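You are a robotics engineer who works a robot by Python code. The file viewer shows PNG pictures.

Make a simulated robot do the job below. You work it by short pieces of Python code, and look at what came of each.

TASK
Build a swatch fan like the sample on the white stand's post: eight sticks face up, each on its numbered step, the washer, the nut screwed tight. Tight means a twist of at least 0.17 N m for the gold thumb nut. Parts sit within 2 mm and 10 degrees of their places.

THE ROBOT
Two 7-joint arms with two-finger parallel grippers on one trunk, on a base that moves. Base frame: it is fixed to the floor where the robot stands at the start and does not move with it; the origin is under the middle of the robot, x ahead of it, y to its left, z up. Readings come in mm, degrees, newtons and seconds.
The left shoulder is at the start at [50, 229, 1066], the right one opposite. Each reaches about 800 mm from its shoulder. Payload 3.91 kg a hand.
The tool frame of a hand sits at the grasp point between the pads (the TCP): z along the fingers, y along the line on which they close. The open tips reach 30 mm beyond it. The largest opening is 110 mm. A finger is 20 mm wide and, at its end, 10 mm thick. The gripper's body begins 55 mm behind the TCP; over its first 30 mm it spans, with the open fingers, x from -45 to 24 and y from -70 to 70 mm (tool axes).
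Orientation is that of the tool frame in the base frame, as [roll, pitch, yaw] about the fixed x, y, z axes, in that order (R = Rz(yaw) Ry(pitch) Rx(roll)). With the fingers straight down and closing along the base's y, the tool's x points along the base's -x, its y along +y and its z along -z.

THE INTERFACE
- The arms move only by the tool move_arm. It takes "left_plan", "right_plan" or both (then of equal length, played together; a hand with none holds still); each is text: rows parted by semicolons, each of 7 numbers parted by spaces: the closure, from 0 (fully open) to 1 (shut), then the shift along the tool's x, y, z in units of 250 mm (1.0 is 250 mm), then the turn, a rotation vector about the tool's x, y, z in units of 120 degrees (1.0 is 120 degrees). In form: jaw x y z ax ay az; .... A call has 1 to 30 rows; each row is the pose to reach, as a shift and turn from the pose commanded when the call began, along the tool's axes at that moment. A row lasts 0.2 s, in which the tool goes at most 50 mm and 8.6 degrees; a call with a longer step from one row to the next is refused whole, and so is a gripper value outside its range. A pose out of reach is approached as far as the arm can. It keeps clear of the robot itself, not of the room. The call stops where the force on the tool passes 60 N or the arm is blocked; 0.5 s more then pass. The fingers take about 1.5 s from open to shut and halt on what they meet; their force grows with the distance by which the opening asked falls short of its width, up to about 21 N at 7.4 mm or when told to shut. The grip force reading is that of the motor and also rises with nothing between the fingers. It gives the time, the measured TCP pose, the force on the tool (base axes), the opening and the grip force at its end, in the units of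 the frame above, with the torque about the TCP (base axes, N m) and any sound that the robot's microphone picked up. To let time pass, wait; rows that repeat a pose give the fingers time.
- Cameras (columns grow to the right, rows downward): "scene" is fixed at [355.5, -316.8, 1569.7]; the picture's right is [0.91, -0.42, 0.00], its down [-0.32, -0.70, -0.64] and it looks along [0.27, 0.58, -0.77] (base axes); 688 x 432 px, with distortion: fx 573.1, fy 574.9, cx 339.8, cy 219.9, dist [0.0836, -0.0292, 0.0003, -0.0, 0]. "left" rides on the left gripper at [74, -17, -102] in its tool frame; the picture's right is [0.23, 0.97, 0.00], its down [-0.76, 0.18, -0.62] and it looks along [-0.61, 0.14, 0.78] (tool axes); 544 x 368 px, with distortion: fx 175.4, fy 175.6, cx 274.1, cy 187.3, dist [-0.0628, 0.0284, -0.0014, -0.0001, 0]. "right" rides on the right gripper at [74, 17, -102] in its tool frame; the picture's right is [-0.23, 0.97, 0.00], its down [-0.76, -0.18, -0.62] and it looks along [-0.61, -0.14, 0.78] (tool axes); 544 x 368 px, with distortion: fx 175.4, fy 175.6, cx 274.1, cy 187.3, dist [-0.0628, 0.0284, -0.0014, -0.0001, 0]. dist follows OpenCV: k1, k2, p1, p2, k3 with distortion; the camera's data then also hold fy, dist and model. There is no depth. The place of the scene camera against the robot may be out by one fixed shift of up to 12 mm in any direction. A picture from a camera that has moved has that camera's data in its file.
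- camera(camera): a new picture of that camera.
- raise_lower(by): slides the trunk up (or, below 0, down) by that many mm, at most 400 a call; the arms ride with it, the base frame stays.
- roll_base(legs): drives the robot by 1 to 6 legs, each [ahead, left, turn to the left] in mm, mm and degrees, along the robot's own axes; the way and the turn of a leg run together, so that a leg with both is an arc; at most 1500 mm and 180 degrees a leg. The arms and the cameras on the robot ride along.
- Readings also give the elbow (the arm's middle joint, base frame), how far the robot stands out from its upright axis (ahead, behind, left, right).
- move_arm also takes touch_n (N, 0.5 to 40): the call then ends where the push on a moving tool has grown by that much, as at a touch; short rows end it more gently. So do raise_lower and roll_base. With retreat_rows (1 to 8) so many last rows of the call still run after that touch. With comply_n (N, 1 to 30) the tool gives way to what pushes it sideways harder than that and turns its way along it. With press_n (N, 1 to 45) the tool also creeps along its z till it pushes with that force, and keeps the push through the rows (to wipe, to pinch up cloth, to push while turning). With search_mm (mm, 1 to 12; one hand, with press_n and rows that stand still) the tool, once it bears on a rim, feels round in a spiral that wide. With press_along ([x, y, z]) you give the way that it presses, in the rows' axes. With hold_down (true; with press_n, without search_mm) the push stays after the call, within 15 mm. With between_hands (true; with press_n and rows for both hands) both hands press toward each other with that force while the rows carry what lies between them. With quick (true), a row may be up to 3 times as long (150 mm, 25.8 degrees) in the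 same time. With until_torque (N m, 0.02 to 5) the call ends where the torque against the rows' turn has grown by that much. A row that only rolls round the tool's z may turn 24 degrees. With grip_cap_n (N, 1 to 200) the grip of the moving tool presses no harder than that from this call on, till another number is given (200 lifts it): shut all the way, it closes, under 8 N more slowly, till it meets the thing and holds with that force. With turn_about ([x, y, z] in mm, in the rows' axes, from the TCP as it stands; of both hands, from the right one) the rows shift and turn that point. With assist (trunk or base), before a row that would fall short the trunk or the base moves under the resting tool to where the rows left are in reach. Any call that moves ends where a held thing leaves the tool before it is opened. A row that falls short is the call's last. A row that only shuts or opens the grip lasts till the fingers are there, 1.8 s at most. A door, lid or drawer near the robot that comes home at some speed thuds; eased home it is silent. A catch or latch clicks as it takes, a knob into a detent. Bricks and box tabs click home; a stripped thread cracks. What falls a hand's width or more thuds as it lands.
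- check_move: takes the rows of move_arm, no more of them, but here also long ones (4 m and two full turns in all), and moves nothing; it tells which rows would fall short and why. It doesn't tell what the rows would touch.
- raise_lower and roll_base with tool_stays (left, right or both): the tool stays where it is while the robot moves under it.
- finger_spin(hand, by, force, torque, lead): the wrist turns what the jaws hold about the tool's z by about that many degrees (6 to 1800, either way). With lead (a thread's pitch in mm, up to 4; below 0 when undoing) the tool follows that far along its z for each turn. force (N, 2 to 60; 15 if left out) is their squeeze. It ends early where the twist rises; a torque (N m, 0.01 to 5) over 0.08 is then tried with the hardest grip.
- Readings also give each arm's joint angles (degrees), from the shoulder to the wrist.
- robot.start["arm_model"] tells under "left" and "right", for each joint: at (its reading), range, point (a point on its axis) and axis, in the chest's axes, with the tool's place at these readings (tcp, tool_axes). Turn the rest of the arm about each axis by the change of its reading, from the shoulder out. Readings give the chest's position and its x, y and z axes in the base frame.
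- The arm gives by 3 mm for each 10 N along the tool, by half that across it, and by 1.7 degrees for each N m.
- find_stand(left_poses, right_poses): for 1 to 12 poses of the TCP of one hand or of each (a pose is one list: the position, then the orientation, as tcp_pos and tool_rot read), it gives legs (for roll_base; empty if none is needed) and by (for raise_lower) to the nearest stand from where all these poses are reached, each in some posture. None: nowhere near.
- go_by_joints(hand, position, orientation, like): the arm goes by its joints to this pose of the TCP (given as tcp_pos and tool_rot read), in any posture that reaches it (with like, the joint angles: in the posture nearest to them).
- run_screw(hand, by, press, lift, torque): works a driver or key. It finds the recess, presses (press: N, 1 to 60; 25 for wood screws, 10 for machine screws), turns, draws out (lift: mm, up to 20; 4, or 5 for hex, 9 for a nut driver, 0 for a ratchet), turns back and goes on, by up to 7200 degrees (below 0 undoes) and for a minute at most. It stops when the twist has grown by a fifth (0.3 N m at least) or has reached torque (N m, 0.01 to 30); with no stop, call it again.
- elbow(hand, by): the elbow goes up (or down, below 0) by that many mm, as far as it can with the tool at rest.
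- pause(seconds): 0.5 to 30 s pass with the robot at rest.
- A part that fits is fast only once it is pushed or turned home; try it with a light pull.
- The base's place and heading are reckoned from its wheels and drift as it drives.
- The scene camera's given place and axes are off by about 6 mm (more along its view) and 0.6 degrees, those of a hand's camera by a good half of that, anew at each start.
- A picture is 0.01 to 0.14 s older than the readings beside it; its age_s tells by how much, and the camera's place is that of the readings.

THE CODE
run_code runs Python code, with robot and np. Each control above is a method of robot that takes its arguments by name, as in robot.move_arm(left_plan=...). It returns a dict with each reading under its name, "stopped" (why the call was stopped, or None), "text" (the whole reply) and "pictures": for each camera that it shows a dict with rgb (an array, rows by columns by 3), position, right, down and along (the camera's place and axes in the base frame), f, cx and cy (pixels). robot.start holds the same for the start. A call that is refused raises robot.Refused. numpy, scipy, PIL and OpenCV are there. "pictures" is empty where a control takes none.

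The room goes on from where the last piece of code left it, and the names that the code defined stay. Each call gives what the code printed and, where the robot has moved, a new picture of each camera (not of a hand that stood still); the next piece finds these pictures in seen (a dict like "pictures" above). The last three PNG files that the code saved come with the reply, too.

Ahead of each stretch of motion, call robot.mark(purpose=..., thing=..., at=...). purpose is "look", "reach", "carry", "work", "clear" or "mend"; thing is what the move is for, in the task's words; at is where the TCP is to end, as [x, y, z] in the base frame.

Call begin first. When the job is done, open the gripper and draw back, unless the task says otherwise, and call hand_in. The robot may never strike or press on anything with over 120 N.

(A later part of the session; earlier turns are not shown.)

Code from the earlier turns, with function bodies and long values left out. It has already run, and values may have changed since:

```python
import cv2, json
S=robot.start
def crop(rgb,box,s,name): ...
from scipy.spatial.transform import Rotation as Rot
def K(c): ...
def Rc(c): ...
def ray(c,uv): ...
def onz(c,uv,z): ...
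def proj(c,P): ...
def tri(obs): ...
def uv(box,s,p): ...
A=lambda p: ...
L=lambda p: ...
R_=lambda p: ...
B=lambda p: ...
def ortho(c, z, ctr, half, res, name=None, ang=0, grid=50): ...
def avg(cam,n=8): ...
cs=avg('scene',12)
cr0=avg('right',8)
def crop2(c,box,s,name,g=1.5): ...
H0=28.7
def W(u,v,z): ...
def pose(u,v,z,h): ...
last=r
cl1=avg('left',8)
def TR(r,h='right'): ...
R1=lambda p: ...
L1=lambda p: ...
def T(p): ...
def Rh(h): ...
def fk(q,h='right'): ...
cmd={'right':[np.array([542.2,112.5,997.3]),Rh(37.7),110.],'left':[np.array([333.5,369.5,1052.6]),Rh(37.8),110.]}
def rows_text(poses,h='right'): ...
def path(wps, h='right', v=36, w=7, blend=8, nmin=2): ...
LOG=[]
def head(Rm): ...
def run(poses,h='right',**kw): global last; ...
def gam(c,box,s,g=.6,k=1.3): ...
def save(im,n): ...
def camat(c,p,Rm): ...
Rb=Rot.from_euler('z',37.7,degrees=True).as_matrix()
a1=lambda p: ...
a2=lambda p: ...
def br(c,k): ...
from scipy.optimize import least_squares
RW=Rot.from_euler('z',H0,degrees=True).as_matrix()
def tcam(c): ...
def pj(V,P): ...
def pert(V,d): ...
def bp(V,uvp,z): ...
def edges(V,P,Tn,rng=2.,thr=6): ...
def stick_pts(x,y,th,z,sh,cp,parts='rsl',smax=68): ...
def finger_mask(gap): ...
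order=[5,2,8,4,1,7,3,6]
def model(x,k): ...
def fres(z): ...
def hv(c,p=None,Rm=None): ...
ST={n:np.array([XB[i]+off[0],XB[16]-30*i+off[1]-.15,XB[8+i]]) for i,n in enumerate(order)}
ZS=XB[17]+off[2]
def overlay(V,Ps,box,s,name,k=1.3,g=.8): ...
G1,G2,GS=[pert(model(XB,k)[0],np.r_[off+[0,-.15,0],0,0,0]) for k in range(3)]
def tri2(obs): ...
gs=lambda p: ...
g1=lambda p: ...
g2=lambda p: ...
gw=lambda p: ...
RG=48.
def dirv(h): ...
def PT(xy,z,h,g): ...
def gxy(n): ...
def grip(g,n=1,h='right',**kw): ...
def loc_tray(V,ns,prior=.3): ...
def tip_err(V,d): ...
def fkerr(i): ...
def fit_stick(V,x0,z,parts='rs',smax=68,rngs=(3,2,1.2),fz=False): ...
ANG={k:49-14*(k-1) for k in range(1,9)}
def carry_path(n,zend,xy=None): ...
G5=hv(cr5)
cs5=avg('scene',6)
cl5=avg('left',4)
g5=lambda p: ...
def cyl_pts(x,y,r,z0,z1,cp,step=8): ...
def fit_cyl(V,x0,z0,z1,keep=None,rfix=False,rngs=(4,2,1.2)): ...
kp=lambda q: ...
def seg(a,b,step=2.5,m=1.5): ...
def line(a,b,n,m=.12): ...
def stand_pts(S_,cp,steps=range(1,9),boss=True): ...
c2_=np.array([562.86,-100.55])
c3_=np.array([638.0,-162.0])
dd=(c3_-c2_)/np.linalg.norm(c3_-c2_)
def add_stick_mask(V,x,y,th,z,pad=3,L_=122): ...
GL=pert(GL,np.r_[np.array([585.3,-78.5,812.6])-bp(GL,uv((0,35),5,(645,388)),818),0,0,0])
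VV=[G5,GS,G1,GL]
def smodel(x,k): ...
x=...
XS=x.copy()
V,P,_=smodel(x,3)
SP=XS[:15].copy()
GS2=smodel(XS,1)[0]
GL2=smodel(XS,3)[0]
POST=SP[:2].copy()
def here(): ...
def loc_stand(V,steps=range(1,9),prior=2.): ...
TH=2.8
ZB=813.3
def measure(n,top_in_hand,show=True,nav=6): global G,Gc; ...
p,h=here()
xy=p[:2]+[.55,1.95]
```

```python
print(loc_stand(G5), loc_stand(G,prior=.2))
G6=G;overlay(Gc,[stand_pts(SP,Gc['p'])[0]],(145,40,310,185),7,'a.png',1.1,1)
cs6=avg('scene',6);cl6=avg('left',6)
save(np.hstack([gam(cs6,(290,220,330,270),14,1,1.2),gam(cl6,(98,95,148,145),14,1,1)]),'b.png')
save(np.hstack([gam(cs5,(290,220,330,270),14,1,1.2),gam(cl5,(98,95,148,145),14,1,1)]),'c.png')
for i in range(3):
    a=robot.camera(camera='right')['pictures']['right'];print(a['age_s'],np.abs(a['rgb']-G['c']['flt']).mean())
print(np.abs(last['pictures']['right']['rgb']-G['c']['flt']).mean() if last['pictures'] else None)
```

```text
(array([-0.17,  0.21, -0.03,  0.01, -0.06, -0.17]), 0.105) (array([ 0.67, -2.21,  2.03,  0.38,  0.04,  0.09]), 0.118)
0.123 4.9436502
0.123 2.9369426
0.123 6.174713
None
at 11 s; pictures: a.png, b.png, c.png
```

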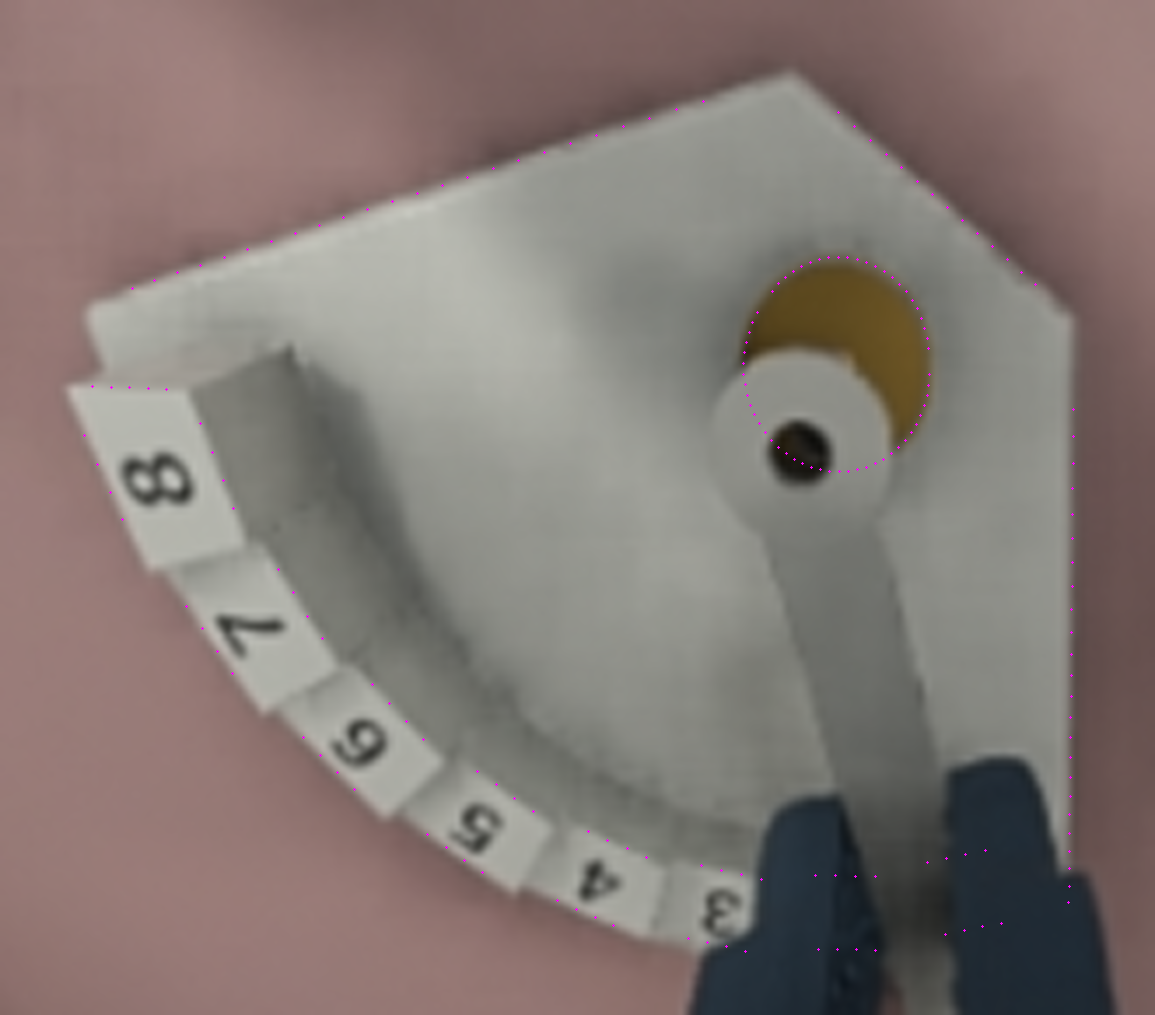

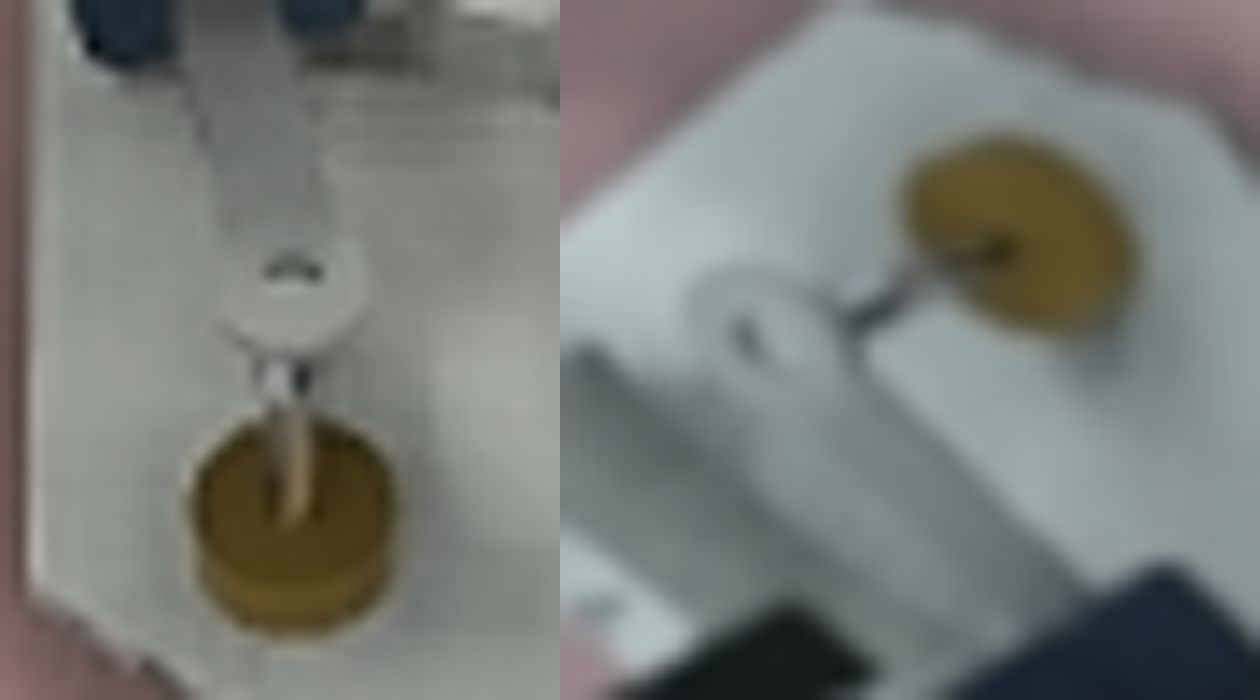

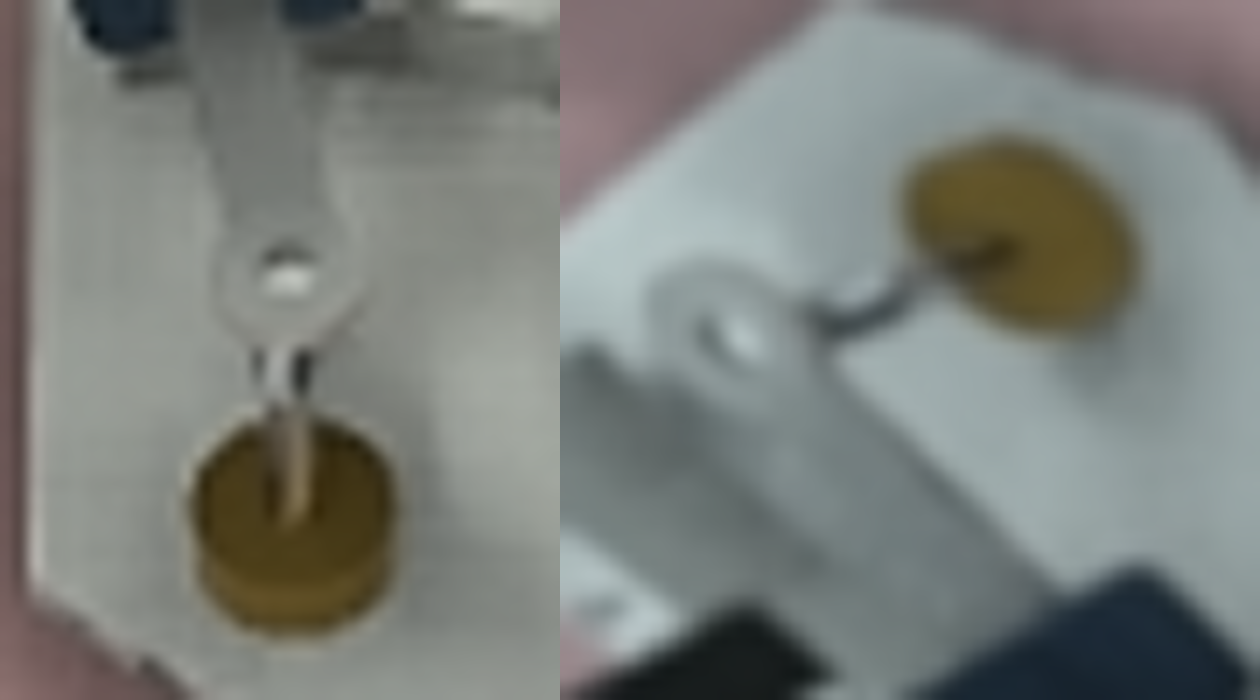

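```python
loc_stand.__defaults__=(range(1,9),.4)
p,h=here();xy=p[:2]+[-.7,1.25]
run([PT(p[:2]*.3+xy*.7,876.3,h,0),PT(xy,875.0,h,0)])
print(fkerr(-1));measure(1,26.5)
def side(name='b.png'):
    global csx,clx
    csx=avg('scene',4);clx=avg('left',4)
    save(np.hstack([gam(csx,(290,220,330,270),14,1,1.2),gam(clx,(98,95,148,145),14,1,1)]),name)
side()
```

```text
t 11.5 T [616.35 -41.37 875.3 ] err [ 0.81 -0.5   0.3 ] roterr [-0.   0.  -0.1] h 49.3 F [-0.1, -0.5, -1.0] gap 10.7 21.0 q [84.1, 19.6, -81.9, 85.6, -96.0, 95.6, -154.8] trunk [-286.0, 217.0]
{"right joints allow a turn about the tool's z of": [330.0, -10.0]}
(array([ 0.55, -0.18,  0.28]), array([ 0.04,  0.02, -0.1 ]))
stick in hand [ 0.26 -0.1 ] dth 0.09 holefit-stick [0.05 0.   2.99] free dz -0.4 | cam [ 0.34  0.73  0.86 -0.21  0.02 -0.07] 0.111 | hole-post [-0.13  1.35] top z 849.3 ang 49.2
at 11 s; pictures: scene, right, a.png, b.png
```

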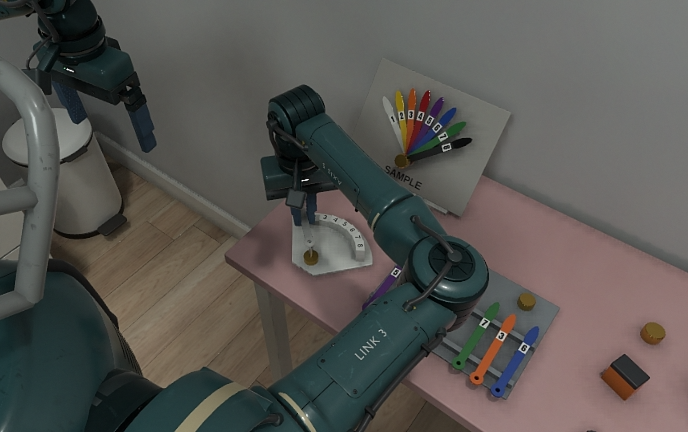

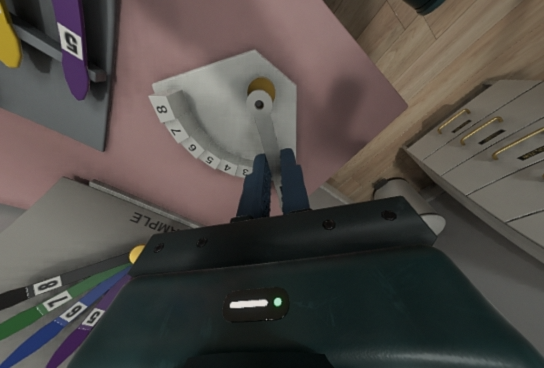

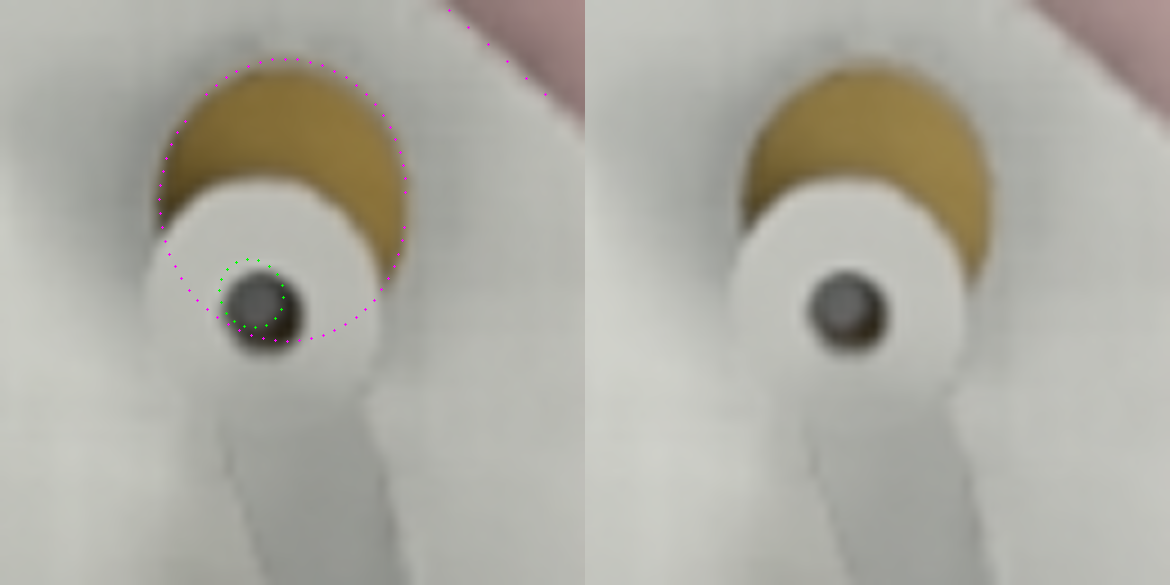

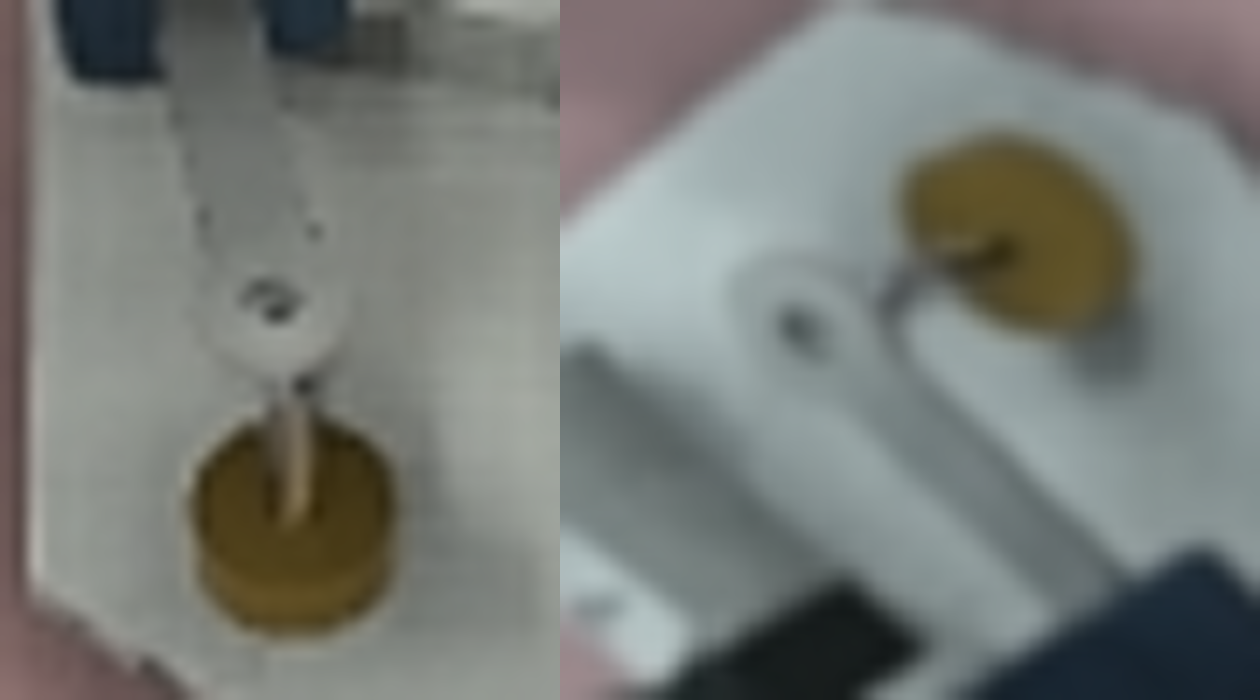

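```python
G7=G
def gray(c): g=c['flt'].mean(2);return np.clip(g/g.mean()*100,0,255).astype(np.uint8)
def relpose(Va,Vb):
    m=np.zeros((368,544),np.uint8);cv2.fillPoly(m,[np.array([[330,3],[395,3],[425,25],[460,5],[540,5],[540,60],[490,70],[420,115],[412,100]]),np.array([[400,125],[395,165],[345,175]])],255)
    pa=cv2.goodFeaturesToTrack(gray(Va['c']),60,.02,6,mask=m)[:,0]; P=[bp(Va,q,0) for q in pa]
    extra=[[562.9,-100.3,803],[563.2,-57.3,803],[638,-162,803],[636.8,-138.1,832.6],[650.4,-123.7,829.5],[658.7,-106.7,827],[663.4,-87.9,824],[663.3,-68.8,821.3],[637.6,-207,816],[682,-206,816],[743.7,-195.2,800],bp(Va,(404,104),800),bp(Va,(150,217),825),bp(Va,(64,276),890)]
    P=np.array(P+extra);pa=pj(Va,P).astype('f');pb_,st,_=cv2.calcOpticalFlowPyrLK(gray(Va['c']),gray(Vb['c']),pa[:,None],pj(Vb,P).astype('f')[:,None],winSize=(13,13),maxLevel=0,flags=cv2.OPTFLOW_USE_INITIAL_FLOW)
    s_=least_squares(lambda d:((pj(pert(Vb,d),P)-pb_[:,0])*st).ravel(),np.zeros(6),loss='soft_l1',f_scale=.15);return s_.x,np.median(np.abs(s_.fun))
print(relpose(G5,G6),relpose(G5,G7))
for i in(-3,-2,-1):
    rr=LOG[i][2];print(T(LOG[i][1][0]),T(rr['right_tcp_pos']),rr['chest position'],rr['right_elbow'],rr['right_torque'])
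for V in(G5,G6,G7): print(T(V['c']['position'])-V['p'])
save(gam(G7['c'],(246,91,272,117),36,.7,1.4),'a.png')
```

```text
Traceback (most recent call last):
  File "code25", line 9, in <module>
    print(relpose(G5,G6),relpose(G5,G7))
          ~~~~~~~^^^^^^^
  File "code25", line 7, in relpose
    P=np.array(P+extra);pa=pj(Va,P).astype('f');pb_,st,_=cv2.calcOpticalFlowPyrLK(gray(Va['c']),gray(Vb['c']),pa[:,None],pj(Vb,P).astype('f')[:,None],winSize=(13,13),maxLevel=0,flags=cv2.OPTFLOW_USE_INITIAL_FLOW)
                                                         ~~~~~~~~~~~~~~~~~~~~~~~~^^^^^^^^^^^^^^^^^^^^^^^^^^^^^^^^^^^^^^^^^^^^^^^^^^^^^^^^^^^^^^^^^^^^^^^^^^^^^^^^^^^^^^^^^^^^^^^^^^^^^^^^^^^^^^^^^^^^^^^^^^^^^^^^^^^
cv2.error: OpenCV(4.12.0) :-1: error: (-5:Bad argument) in function 'calcOpticalFlowPyrLK'
> Overload resolution failed:
>  - Layout of the output array nextPts is incompatible with cv::Mat
>  - Expected Ptr<cv::UMat> for argument 'nextPts'
at 11 s; pictures: none, as the robot has not moved
```

```python
def relpose(Va,Vb):
    m=np.zeros((368,544),np.uint8);cv2.fillPoly(m,[np.array([[330,3],[395,3],[425,25],[460,5],[540,5],[540,60],[490,70],[420,115],[412,100]]),np.array([[400,125],[395,165],[345,175]])],255)
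    pa=cv2.goodFeaturesToTrack(gray(Va['c']),60,.02,6,mask=m)[:,0]; P=[bp(Va,q,0) for q in pa]
    extra=[[562.9,-100.3,803],[563.2,-57.3,803],[638,-162,803],[636.8,-138.1,832.6],[650.4,-123.7,829.5],[658.7,-106.7,827],[663.4,-87.9,824],[663.3,-68.8,821.3],[637.6,-207,816],[682,-206,816],[743.7,-195.2,800],bp(Va,(404,104),800),bp(Va,(150,217),825),bp(Va,(64,276),890)]
    cc=lambda a:np.ascontiguousarray(a,dtype='f').reshape(-1,1,2).copy()
    P=np.array(P+extra);pb_,st,_=cv2.calcOpticalFlowPyrLK(gray(Va['c']),gray(Vb['c']),cc(pj(Va,P)),cc(pj(Vb,P)),winSize=(13,13),maxLevel=0,flags=cv2.OPTFLOW_USE_INITIAL_FLOW)
    s_=least_squares(lambda d:((pj(pert(Vb,d),P)-pb_[:,0])*st).ravel(),np.zeros(6),loss='soft_l1',f_scale=.15);return s_.x,np.median(np.abs(s_.fun))
print(relpose(G5,G6),relpose(G5,G7))
for i in(-3,-2,-1):
    rr=LOG[i][2];print(T(LOG[i][1][0]),T(rr['right_tcp_pos']),rr['chest position'],rr['right_elbow'],rr['right_torque'])
for V in(G5,G6,G7): print(T(V['c']['position'])-V['p'])
save(gam(G7['c'],(246,91,272,117),36,.7,1.4),'a.png')
q=np.array(last['right_joint angles'])
def holefk(q): p,Rm=fk(q);return T(Rb@(p+Rm@[48,0,28])),Rb@Rm
for j in range(7):
    dq=np.eye(7)[j]*.1;a,Ra=holefk(q+dq);b,Rb_=holefk(q);print(j+1,a-b,RW.T@Rot.from_matrix(Ra@Rb_.T).as_rotvec(degrees=True))
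```

```text
(array([ 1.23, -0.84,  1.76, -0.13,  0.18,  0.19]), np.float64(0.07490538273337677)) (array([ 1.07,  0.28,  0.52, -0.17,  0.21,  0.09]), np.float64(0.1537599145462849))
[615.69 -44.07 884.  ] [615.58 -44.03 884.5 ] [140.6, 0.7, 1065.8] [609.1, -36.6, 1041.8] [-0.02, -0.02, 0.02]
[616.24 -42.12 878.2 ] [617.29 -41.54 878.1 ] [140.6, 0.8, 1065.8] [607.7, -34.2, 1041.8] [0.02, 0.03, 0.0]
[615.54 -40.87 875.  ] [616.35 -41.37 875.3 ] [140.6, 0.7, 1065.8] [606.4, -33.2, 1037.6] [-0.02, -0.03, 0.01]
[ 0.08 -0.19 -1.39]
[1.97 0.53 0.41]
[ 1.05  0.28 -0.99]
1 [0.38 0.06 0.7 ] [ 0.02 -0.1   0.  ]
2 [ 0.37 -0.69 -0.03] [-0.01 -0.   -0.1 ]
3 [0.11 0.31 0.48] [ 0.1  -0.02 -0.01]
4 [-0.38  0.14  0.05] [ 0.01 -0.01  0.1 ]
5 [-0.36  0.1   0.04] [0.03 0.1  0.01]
6 [-0.1  -0.37  0.08] [-0.1   0.03  0.  ]
7 [-0.06  0.05  0.  ] [-0.   0.  -0.1]
at 11 s; pictures: a.png
```

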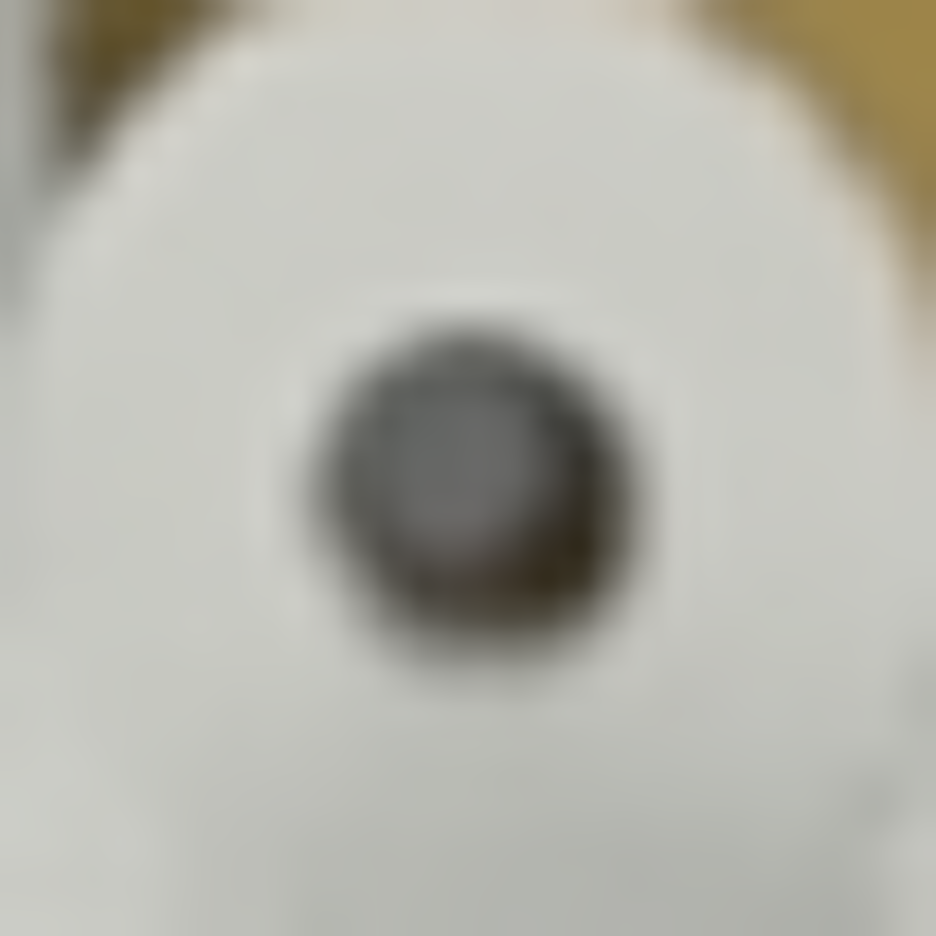

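```python
p,h=here();xy=p[:2]+[0,-.55]
r=run([PT(xy,z,h,0) for z in(873.5,871.5,869,865,860,855,850,846.5,844.3,843)],touch_n=3)
print(r['text'])
print(fkerr(-1));loc_stand.__defaults__=(range(1,9),1.5);measure(1,26.5);side()
```

```text
STOPPED stopped in row 6 (right hand): the force on the tool changed by as much as was asked; the commanded pose now lies on the row's line, as far along as the tool got
t 13.1 T [616.04 -42.57 864.  ] err [0. 0. 0.] roterr [0. 0. 0.] h 49.3 F [-1.2, -0.2, 0.9] gap 10.7 20.9 q [83.1, 19.8, -82.6, 85.9, -96.8, 94.6, -154.8] trunk [-286.0, 217.0]
{"right joints allow a turn about the tool's z of": [330.0, -10.0], 'stopped in row 6 (right hand)': "the force on the tool changed by as much as was asked; the commanded pose now lies on the row's line, as far along as the tool got"}
t: 13.1
left_tcp_pos: [333.8, 369.9, 1052.3]
left_tool_rot: [-180.0, 0.0, -142.2]
left_wrist_force: [-0.2, 0.4, -0.3]
left_torque: [0.02, -0.01, 0.0]
left_finger_gap: 110.3
left_grip_force: 0.1
left_joint angles: [107.1, 45.3, -76.3, 111.5, -68.3, 108.9, -108.7]
left_elbow: [91.5, 512.0, 1141.3]
right_tcp_pos: [560.8, 258.5, 864.0]
right_tool_rot: [180.0, 0.0, -102.0]
right_wrist_force: [-1.2, -0.2, 0.9]
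right_torque: [0.01, -0.03, -0.01]
right_finger_gap: 10.7
right_grip_force: 20.9
right_joint angles: [83.1, 19.8, -82.6, 85.9, -96.8, 94.6, -154.8]
right_elbow: [607.2, -36.1, 1033.9]
right joints allow a turn about the tool's z of: [330.0, -10.0]
trunk travel left (down, up): [-286.0, 217.0]
robot x, y, heading: [140.1, 2.8, 37.7]
stands out: [544.0, 295.0, 500.0, 378.0]
chest position: [140.6, 0.7, 1065.7]
chest axes: [[0.7912, 0.6116, -0.0001], [-0.6116, 0.7912, 0.0], [0.0001, 0.0, 1.0]]
stopped in row 6 (right hand): the force on the tool changed by as much as was asked; the commanded pose now lies on the row's line, as far along as the tool got
(array([-1.16,  0.74, -0.12]), array([-0.05,  0.06, -0.1 ]))
stick in hand [ 0.3  -0.11] dth 0.52 holefit-stick [0.52 0.1  3.43] free dz -1.7 | cam [-0.29  1.42  0.88 -0.14  0.06 -0.14] 0.116 | hole-post [-0.24  0.39] top z 838.3 ang 49.7
at 13 s; pictures: scene, right, a.png, b.png
```

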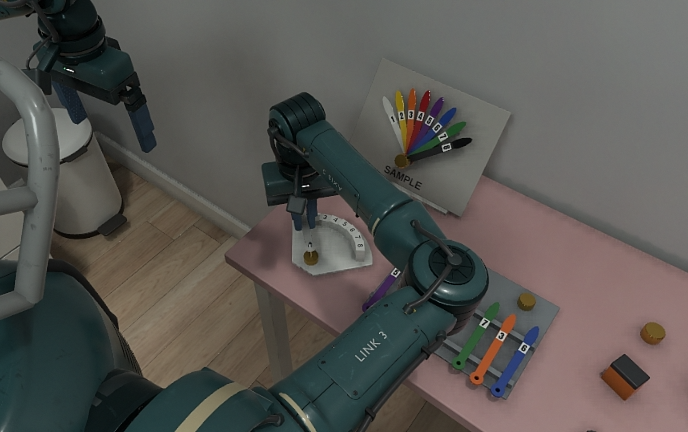

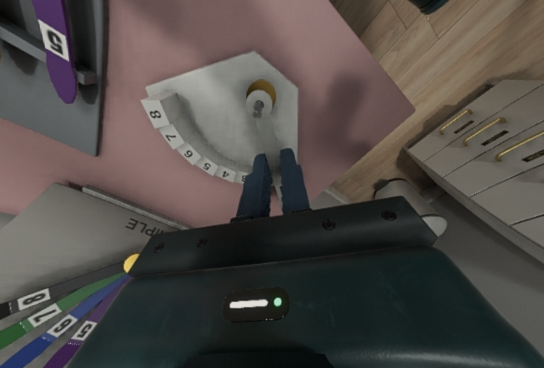

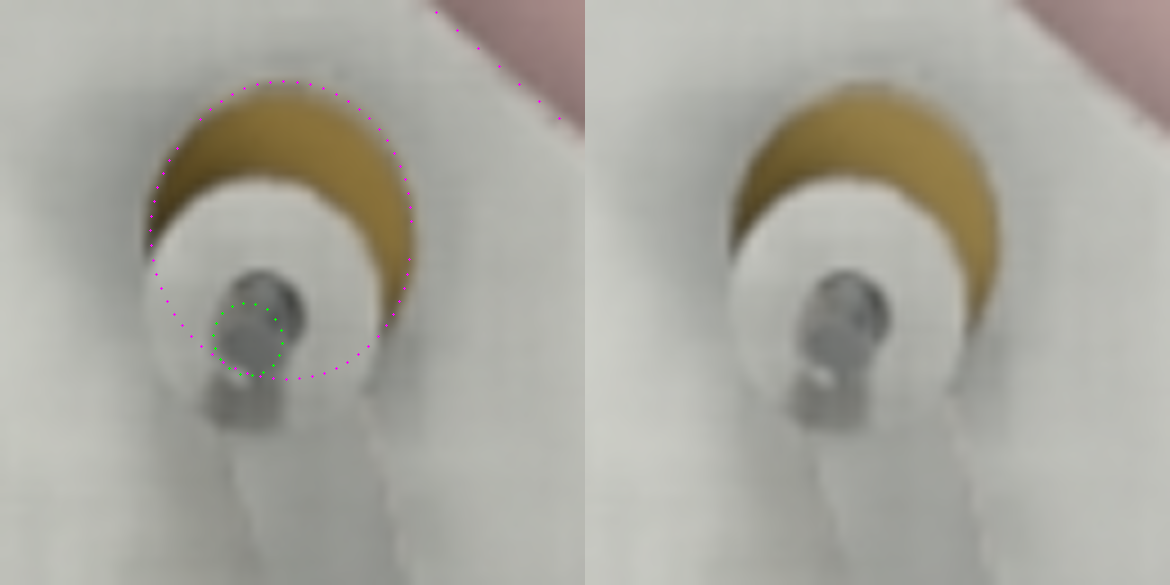

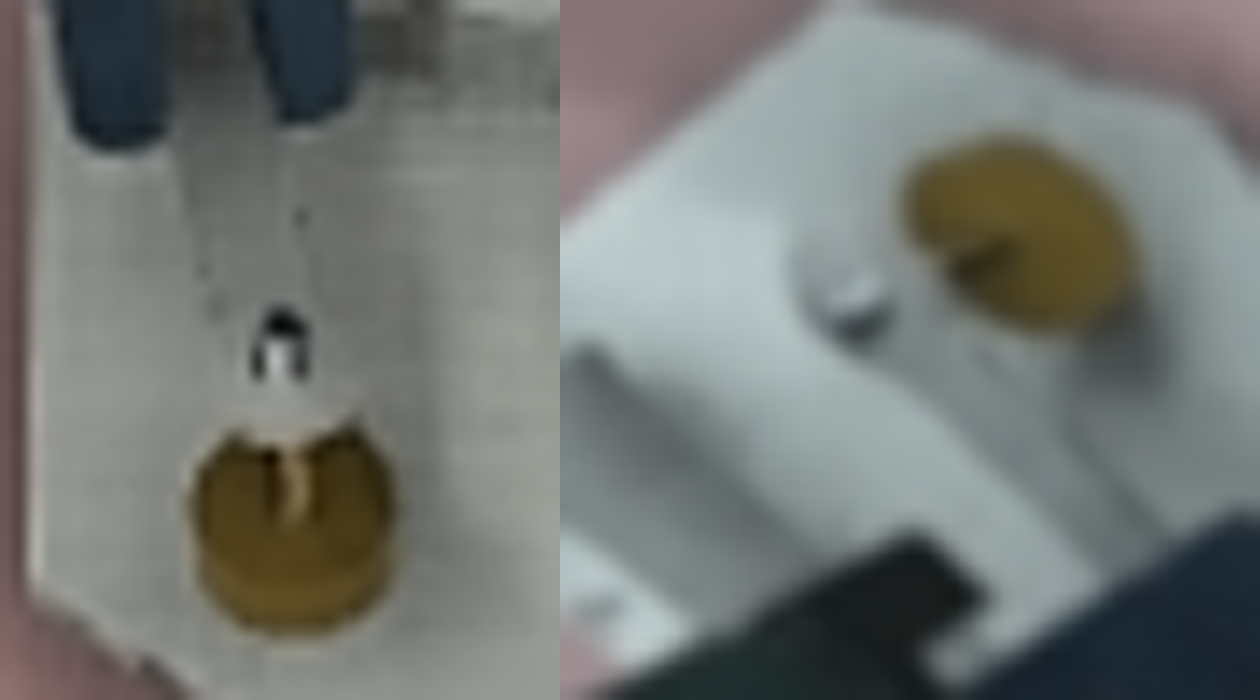

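```python
cmd['right']=list(PT(xy,863.9,49.2,0))
import re
def run(poses,h='right',**kw):
    global last
    prev=[tuple(cmd[h])]+list(poses)
    r=robot.move_arm(**{h+'_plan':rows_text(poses,h)},**kw); last=r
    p,Rm=TR(r,h)
    if r['stopped'] is None: cmd[h]=[np.array(poses[-1][0],float),poses[-1][1],poses[-1][2]]
    else:
        print('STOPPED',r['stopped']);m=re.search(r'row (\d+)',r['stopped']);k=int(m.group(1)) if m else len(poses)
        a,b=np.array(prev[k-1][0]),np.array(prev[k][0]);L_=np.linalg.norm(b-a)
        same=np.allclose(prev[k-1][1],prev[k][1],atol=1e-3)
        cmd[h]=[a+(b-a)*((p-a)@(b-a))/L_**2 if L_>1e-6 else b,prev[k][1] if same else Rm,prev[k][2]]
    LOG.append((h,[np.copy(x) for x in cmd[h]],{k:v for k,v in r.items() if k!='pictures'}))
    print('t',r['t'],'T',T(p),'err',T(p-cmd[h][0]),'roterr',Rot.from_matrix(cmd[h][1].T@Rm).as_rotvec(degrees=True),'h %.1f'%(head(Rm)-H0),'F',T(r[h+'_wrist_force']),'M',T(r[h+'_torque']),'gap',r[h+'_finger_gap'],r[h+'_grip_force'],'q',r[h+'_joint angles'],'trunk',r['trunk travel left (down, up)'][0])
    ex={k:v for k,v in r.items() if k not in S and k!='pictures' and 'allow' not in k and 'stopped' not in k}
    if ex: print(ex)
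    return r
p,h=here();xy=p[:2]+[0,-.2]
r=run([PT(xy,z,h,0) for z in(861,856,851,847,844.5,843)],touch_n=7)
measure(1,26.5);side()
```

```text
t 14.7 T [616.99 -42.29 842.2 ] err [ 1.45 -0.67 -0.8 ] roterr [ 0.   0.1 -0.2] h 49.4 F [-0.22  0.01  0.  ] M [-0.04  0.    0.03] gap 10.7 21.3 q [81.3, 19.8, -83.8, 85.6, -98.4, 92.6, -155.1] trunk -286.0
stick in hand [ 0.42 -0.2 ] dth 0.64 holefit-stick [0.3  0.08 3.26] free dz 1.1 | cam [ 0.17  0.6   1.06 -0.31  0.02  0.02] 0.167 | hole-post [-0.16  0.2 ] top z 817.5 ang 49.9
at 15 s; pictures: scene, right, a.png, b.png
```

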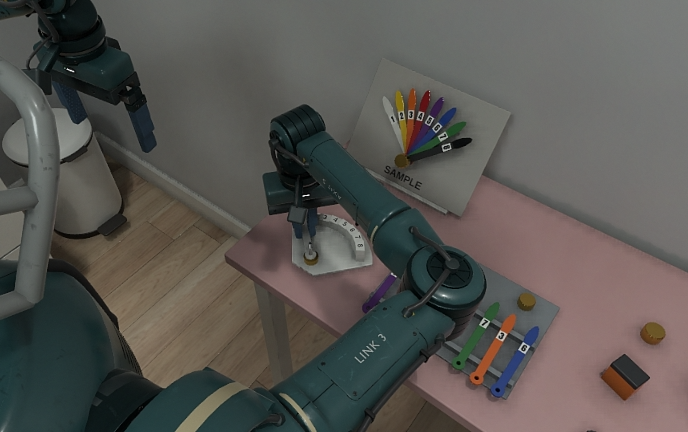

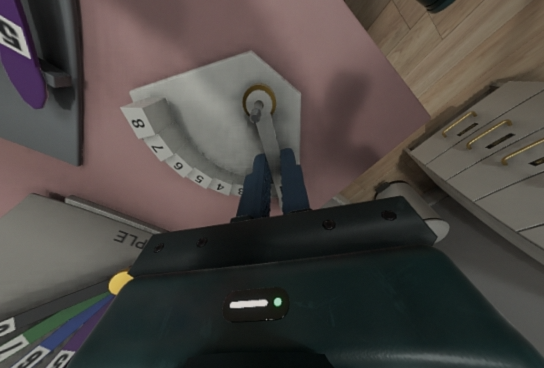

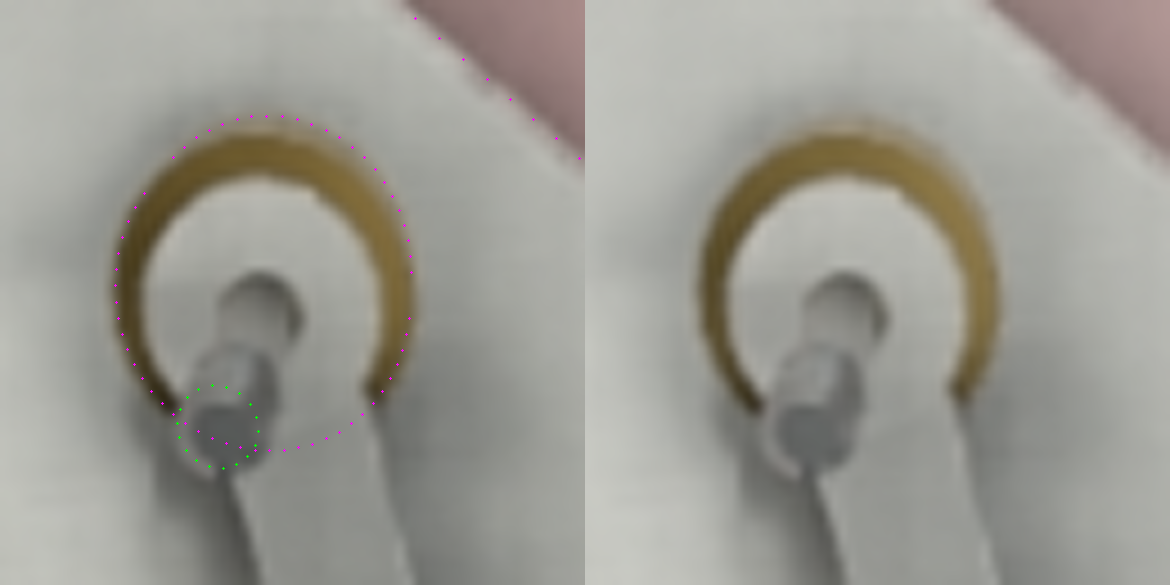

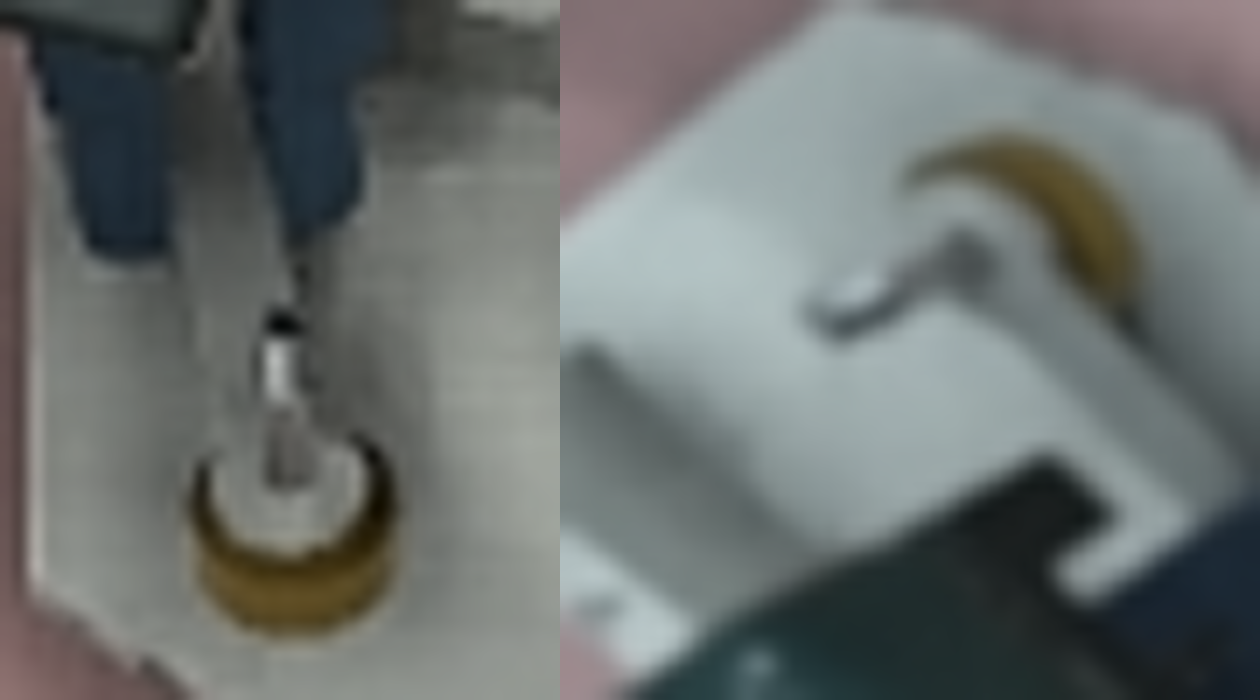

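```python
GO=19.5; TOFF=np.array([-.6,-1.0]); ZG=841.2
def release(dz=0,g=GO):
    p,h=here();return run([PT(p[:2],p[2]-dz,h,g),PT(p[:2],p[2]-dz,h,g)])
def goto_stick(n,zc=884):
    p,h=here();xy=gxy(n)+TOFF;th=ST[n][2]-.4;dd=xy-p[:2];Ld=np.linalg.norm(dd)
    robot.mark(purpose='reach',thing='stick %d'%n,at=W(*xy,ZG).tolist())
    zc=max(zc,p[2]+26)
    ps=path([PT(p[:2],p[2]+20,h,GO),PT(p[:2]+dd*20/Ld,zc,h+(th-h)*.1,GO),PT(xy-dd*25/Ld,zc-4,th+(h-th)*.05,GO),PT(xy,ZG+22,th,GO),PT(xy,ZG,th,GO)],v=32,blend=6)
    run(ps)
    c=avg('right',4);c['mask']=finger_mask(GO);V=hv(c);d,e=loc_tray(V,[k for k in order if k>=n],prior=1);te=tip_err(V,d)
    print('tray cam',d,e,'tip - wanted',np.r_[xy+te[:2]-gxy(n),ZG+te[2]-30-ZS]);return te
robot.mark(purpose='clear',thing='stick 1',at=cmd['right'][0].tolist())
release(1.0)
te=goto_stick(2)
csx=avg('scene',4);clx=avg('left',4)
def standview():
    global csx,clx
    csx=avg('scene',4);clx=avg('left',4)
    save(np.hstack([gam(csx,(275,175,400,285),6,1,1.25),gam(clx,(65,80,195,190),6,1,1)]),'c.png')
standview()
```

```text
t 15.5 T [615.1  -40.34 842.6 ] err [-0.45  1.29  0.6 ] roterr [ 0.   0.1 -0.1] h 49.3 F [0.47 0.65 0.7 ] M [-0.01  0.02 -0.01] gap 18.7 0.0 q [81.3, 19.7, -83.8, 85.6, -98.4, 92.6, -155.0] trunk -286.0
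t 18.2 T [ 610.02 -240.15  840.3 ] err [ 0.98  0.42 -0.9 ] roterr [-0.1  -0.1   0.18] h -1.8 F [-0.18 -0.13 -0.2 ] M [ 0.01 -0.    0.  ] gap 18.7 0.0 q [76.8, 53.4, -79.4, 104.9, -97.6, 91.8, -118.5] trunk -286.0
tray cam [-0.35  1.63  0.42  0.26 -0.33 -0.35] 0.1473625389950281 tip - wanted [-0.33  0.77 -3.93]
at 18 s; pictures: scene, right, c.png
```

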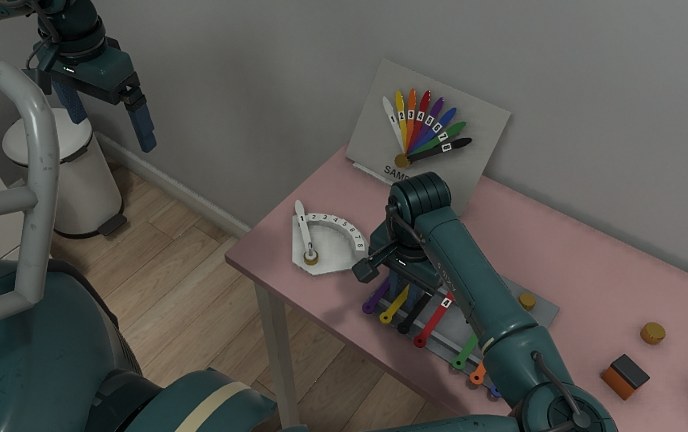

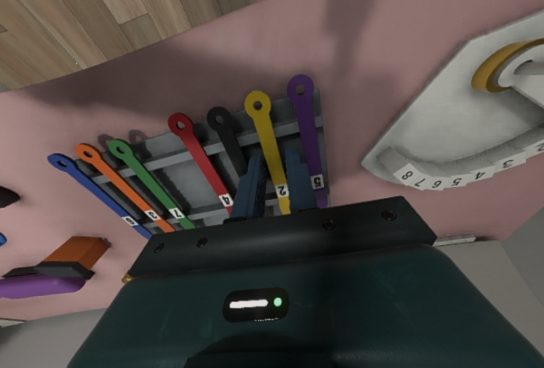

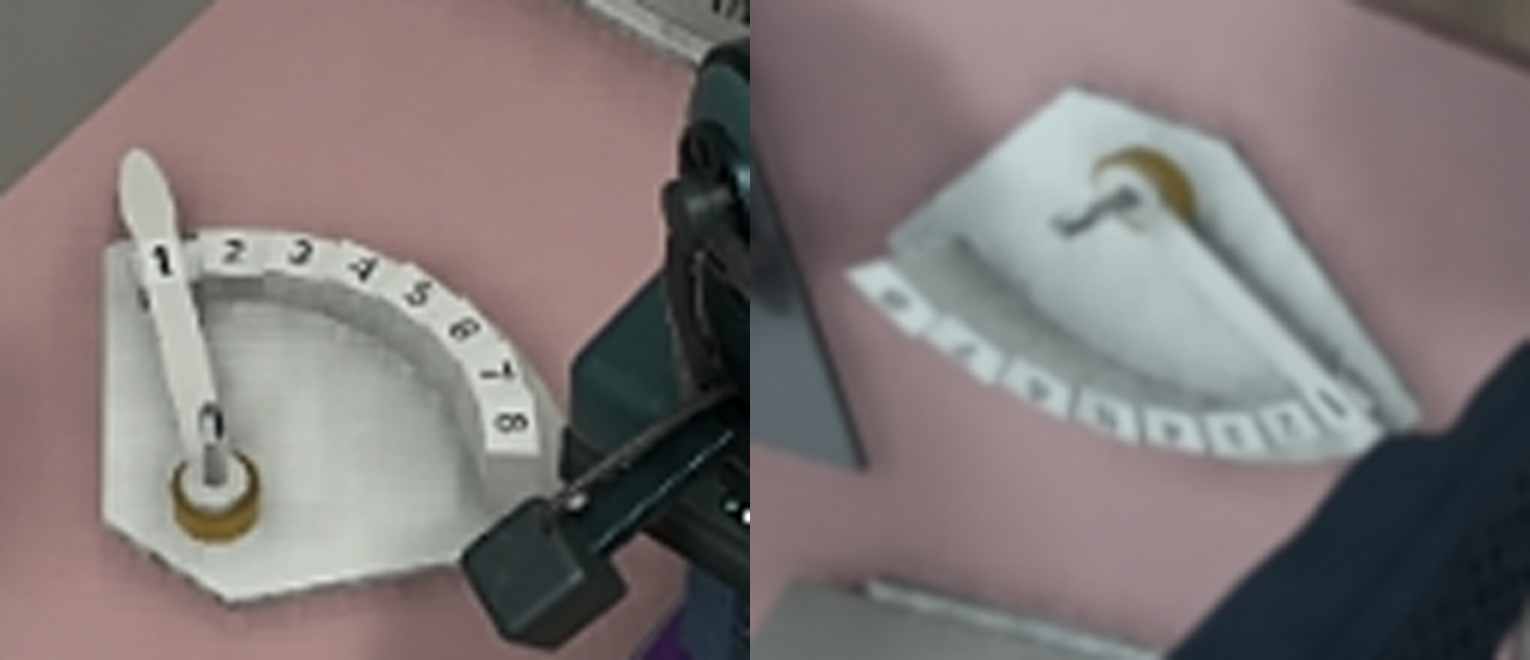

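```python
ANG={k:49.3-14.05*(k-1) for k in range(1,9)}
SOFF=np.array([-.45,0.0]); HAND={}
def pick(n):
    grip(0,1)
    c=avg('right',4);c['mask']=finger_mask(11);V=hv(c);others=[k for k in order if k>n]
    p,h=here()
    if len(others)>=2: d,e=loc_tray(V,others,prior=1);tz=tip_err(V,d)[2]
    else: tz=te[2]
    top=p[2]+tz-ZS;s,e=fit_stick(V,[*(p[:2]-RG*dirv(h)),h],p[2]-top,'rsh',36)
    o=p[:2]-s[:2];HAND[n]=dict(top=top,r=o@dirv(h),l=o@dirv(h+90),dth=s[2]-h);print(HAND[n],e)
    assert 9<last['right_finger_gap']<12.5 and last['right_grip_force']>15
def carry(n,zend=879.5):
    H=HAND[n];a=ANG[n]-.4;xy=POST+SOFF+H['r']*dirv(a)+H['l']*dirv(a+90);p,h0=here();dd=xy-p[:2];Ld=np.linalg.norm(dd);f=min(.35,45/Ld);f2=1-14/Ld
    robot.mark(purpose='carry',thing='stick %d'%n,at=W(*xy,843+TH*(n-1)).tolist())
    run(path([PT(p[:2],p[2]+22,h0,0),PT(p[:2]+dd*f,zend+13,h0+(a-h0)*f,0),PT(p[:2]+dd*f2,zend+15,h0+(a-h0)*f2,0),PT(xy,zend+8,a,0),PT(xy,zend,a,0)],v=30,blend=6))
    return measure(n,H['top'])
pick(2);o,zt=carry(2)
```

```text
t 18.8 T [ 610.11 -240.2   840.5 ] err [ 1.07  0.37 -0.7 ] roterr [-0.1  -0.1   0.18] h -1.8 F [ 0.07 -0.49  0.9 ] M [-0.03  0.01 -0.02] gap 11.1 20.8 q [76.8, 53.4, -79.4, 104.9, -97.6, 91.8, -118.5] trunk -286.0
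{'left_mean force': [-0.16, 0.31, -0.06], 'right_mean force': [0.01, -0.08, 0.17]}
{'top': np.float64(24.73290872968721), 'r': np.float64(47.69651825132564), 'l': np.float64(0.5424160603638363), 'dth': np.float64(0.5463952059423525)} 0.10610865419271237
t 21.3 T [621.89 -51.24 879.9 ] err [-1.36 -0.5   0.4 ] roterr [0.1  0.2  0.15] h 34.7 F [-0.57  0.2  -0.4 ] M [-0.   -0.02  0.  ] gap 11.0 21.0 q [83.8, 20.7, -80.5, 85.5, -96.4, 96.9, -141.8] trunk -286.0
stick in hand [ 0.45 -0.09] dth 0.43 holefit-stick [-0.02  0.03  2.86] free dz 0.5 | cam [-1.99 -0.15  1.63  0.03  0.04 -0.06] 0.107 | hole-post [-2.64  0.08] top z 856.4 ang 35.2
at 21 s; pictures: scene, right, a.png
```

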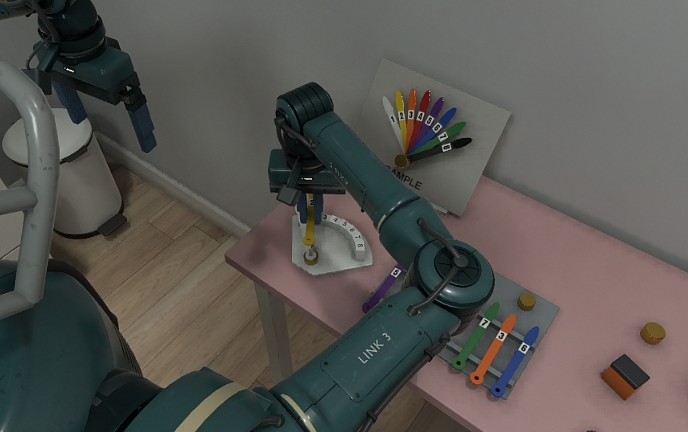

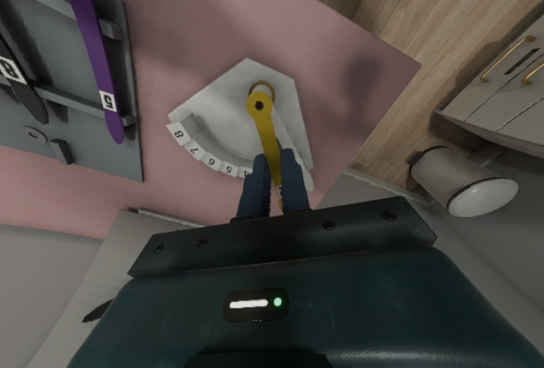

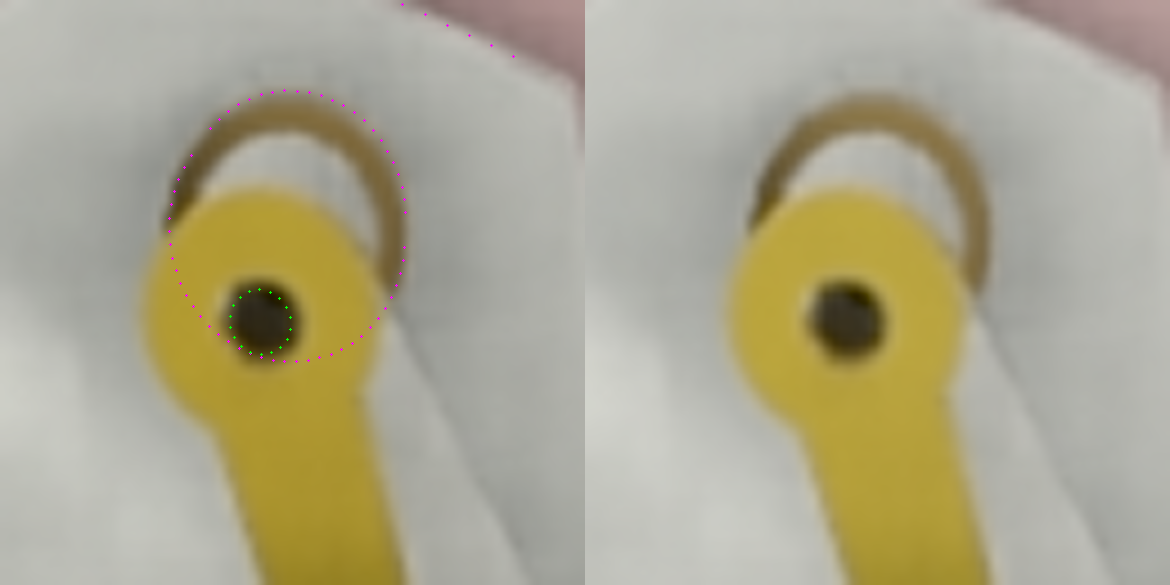

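```python
for i in range(3,len(LOG)): print(i,fkerr(i),T(np.array(LOG[i][2]['right_tcp_pos'])-LOG[i][1][0]))
print(T(G['c']['position'])-G['p']);side()
```

```text
3 (array([-0.14, -0.24, -0.42]), array([-0.07, -0.03,  0.22])) [-0.11  0.05  0.5 ]
4 (array([ 0.14, -0.01,  0.45]), array([-0.03,  0.08, -0.08])) [ 1.05  0.58 -0.1 ]
5 (array([ 0.55, -0.18,  0.28]), array([ 0.04,  0.02, -0.1 ])) [ 0.81 -0.5   0.3 ]
6 (array([-1.16,  0.74, -0.12]), array([-0.05,  0.06, -0.1 ])) [0. 0. 0.]
7 (array([-0.46, -0.16,  0.29]), array([-0.04,  0.02,  0.06])) [ 1.45 -0.67 -0.8 ]
8 (array([-0.89,  0.6 ,  1.33]), array([-0.02,  0.02,  0.06])) [-0.45  1.29  0.6 ]
9 (array([-0.08,  0.5 , -0.09]), array([ 0.11, -0.09, -0.24])) [ 0.98  0.42 -0.9 ]
10 (array([-0.08,  0.5 , -0.09]), array([ 0.11, -0.09, -0.24])) [ 1.07  0.37 -0.7 ]
11 (array([-1.53,  0.13,  0.72]), array([-0.12,  0.03, -0.12])) [-1.36 -0.5   0.4 ]
[ 0.41 -0.97 -0.29]
at 21 s; pictures: b.png
```

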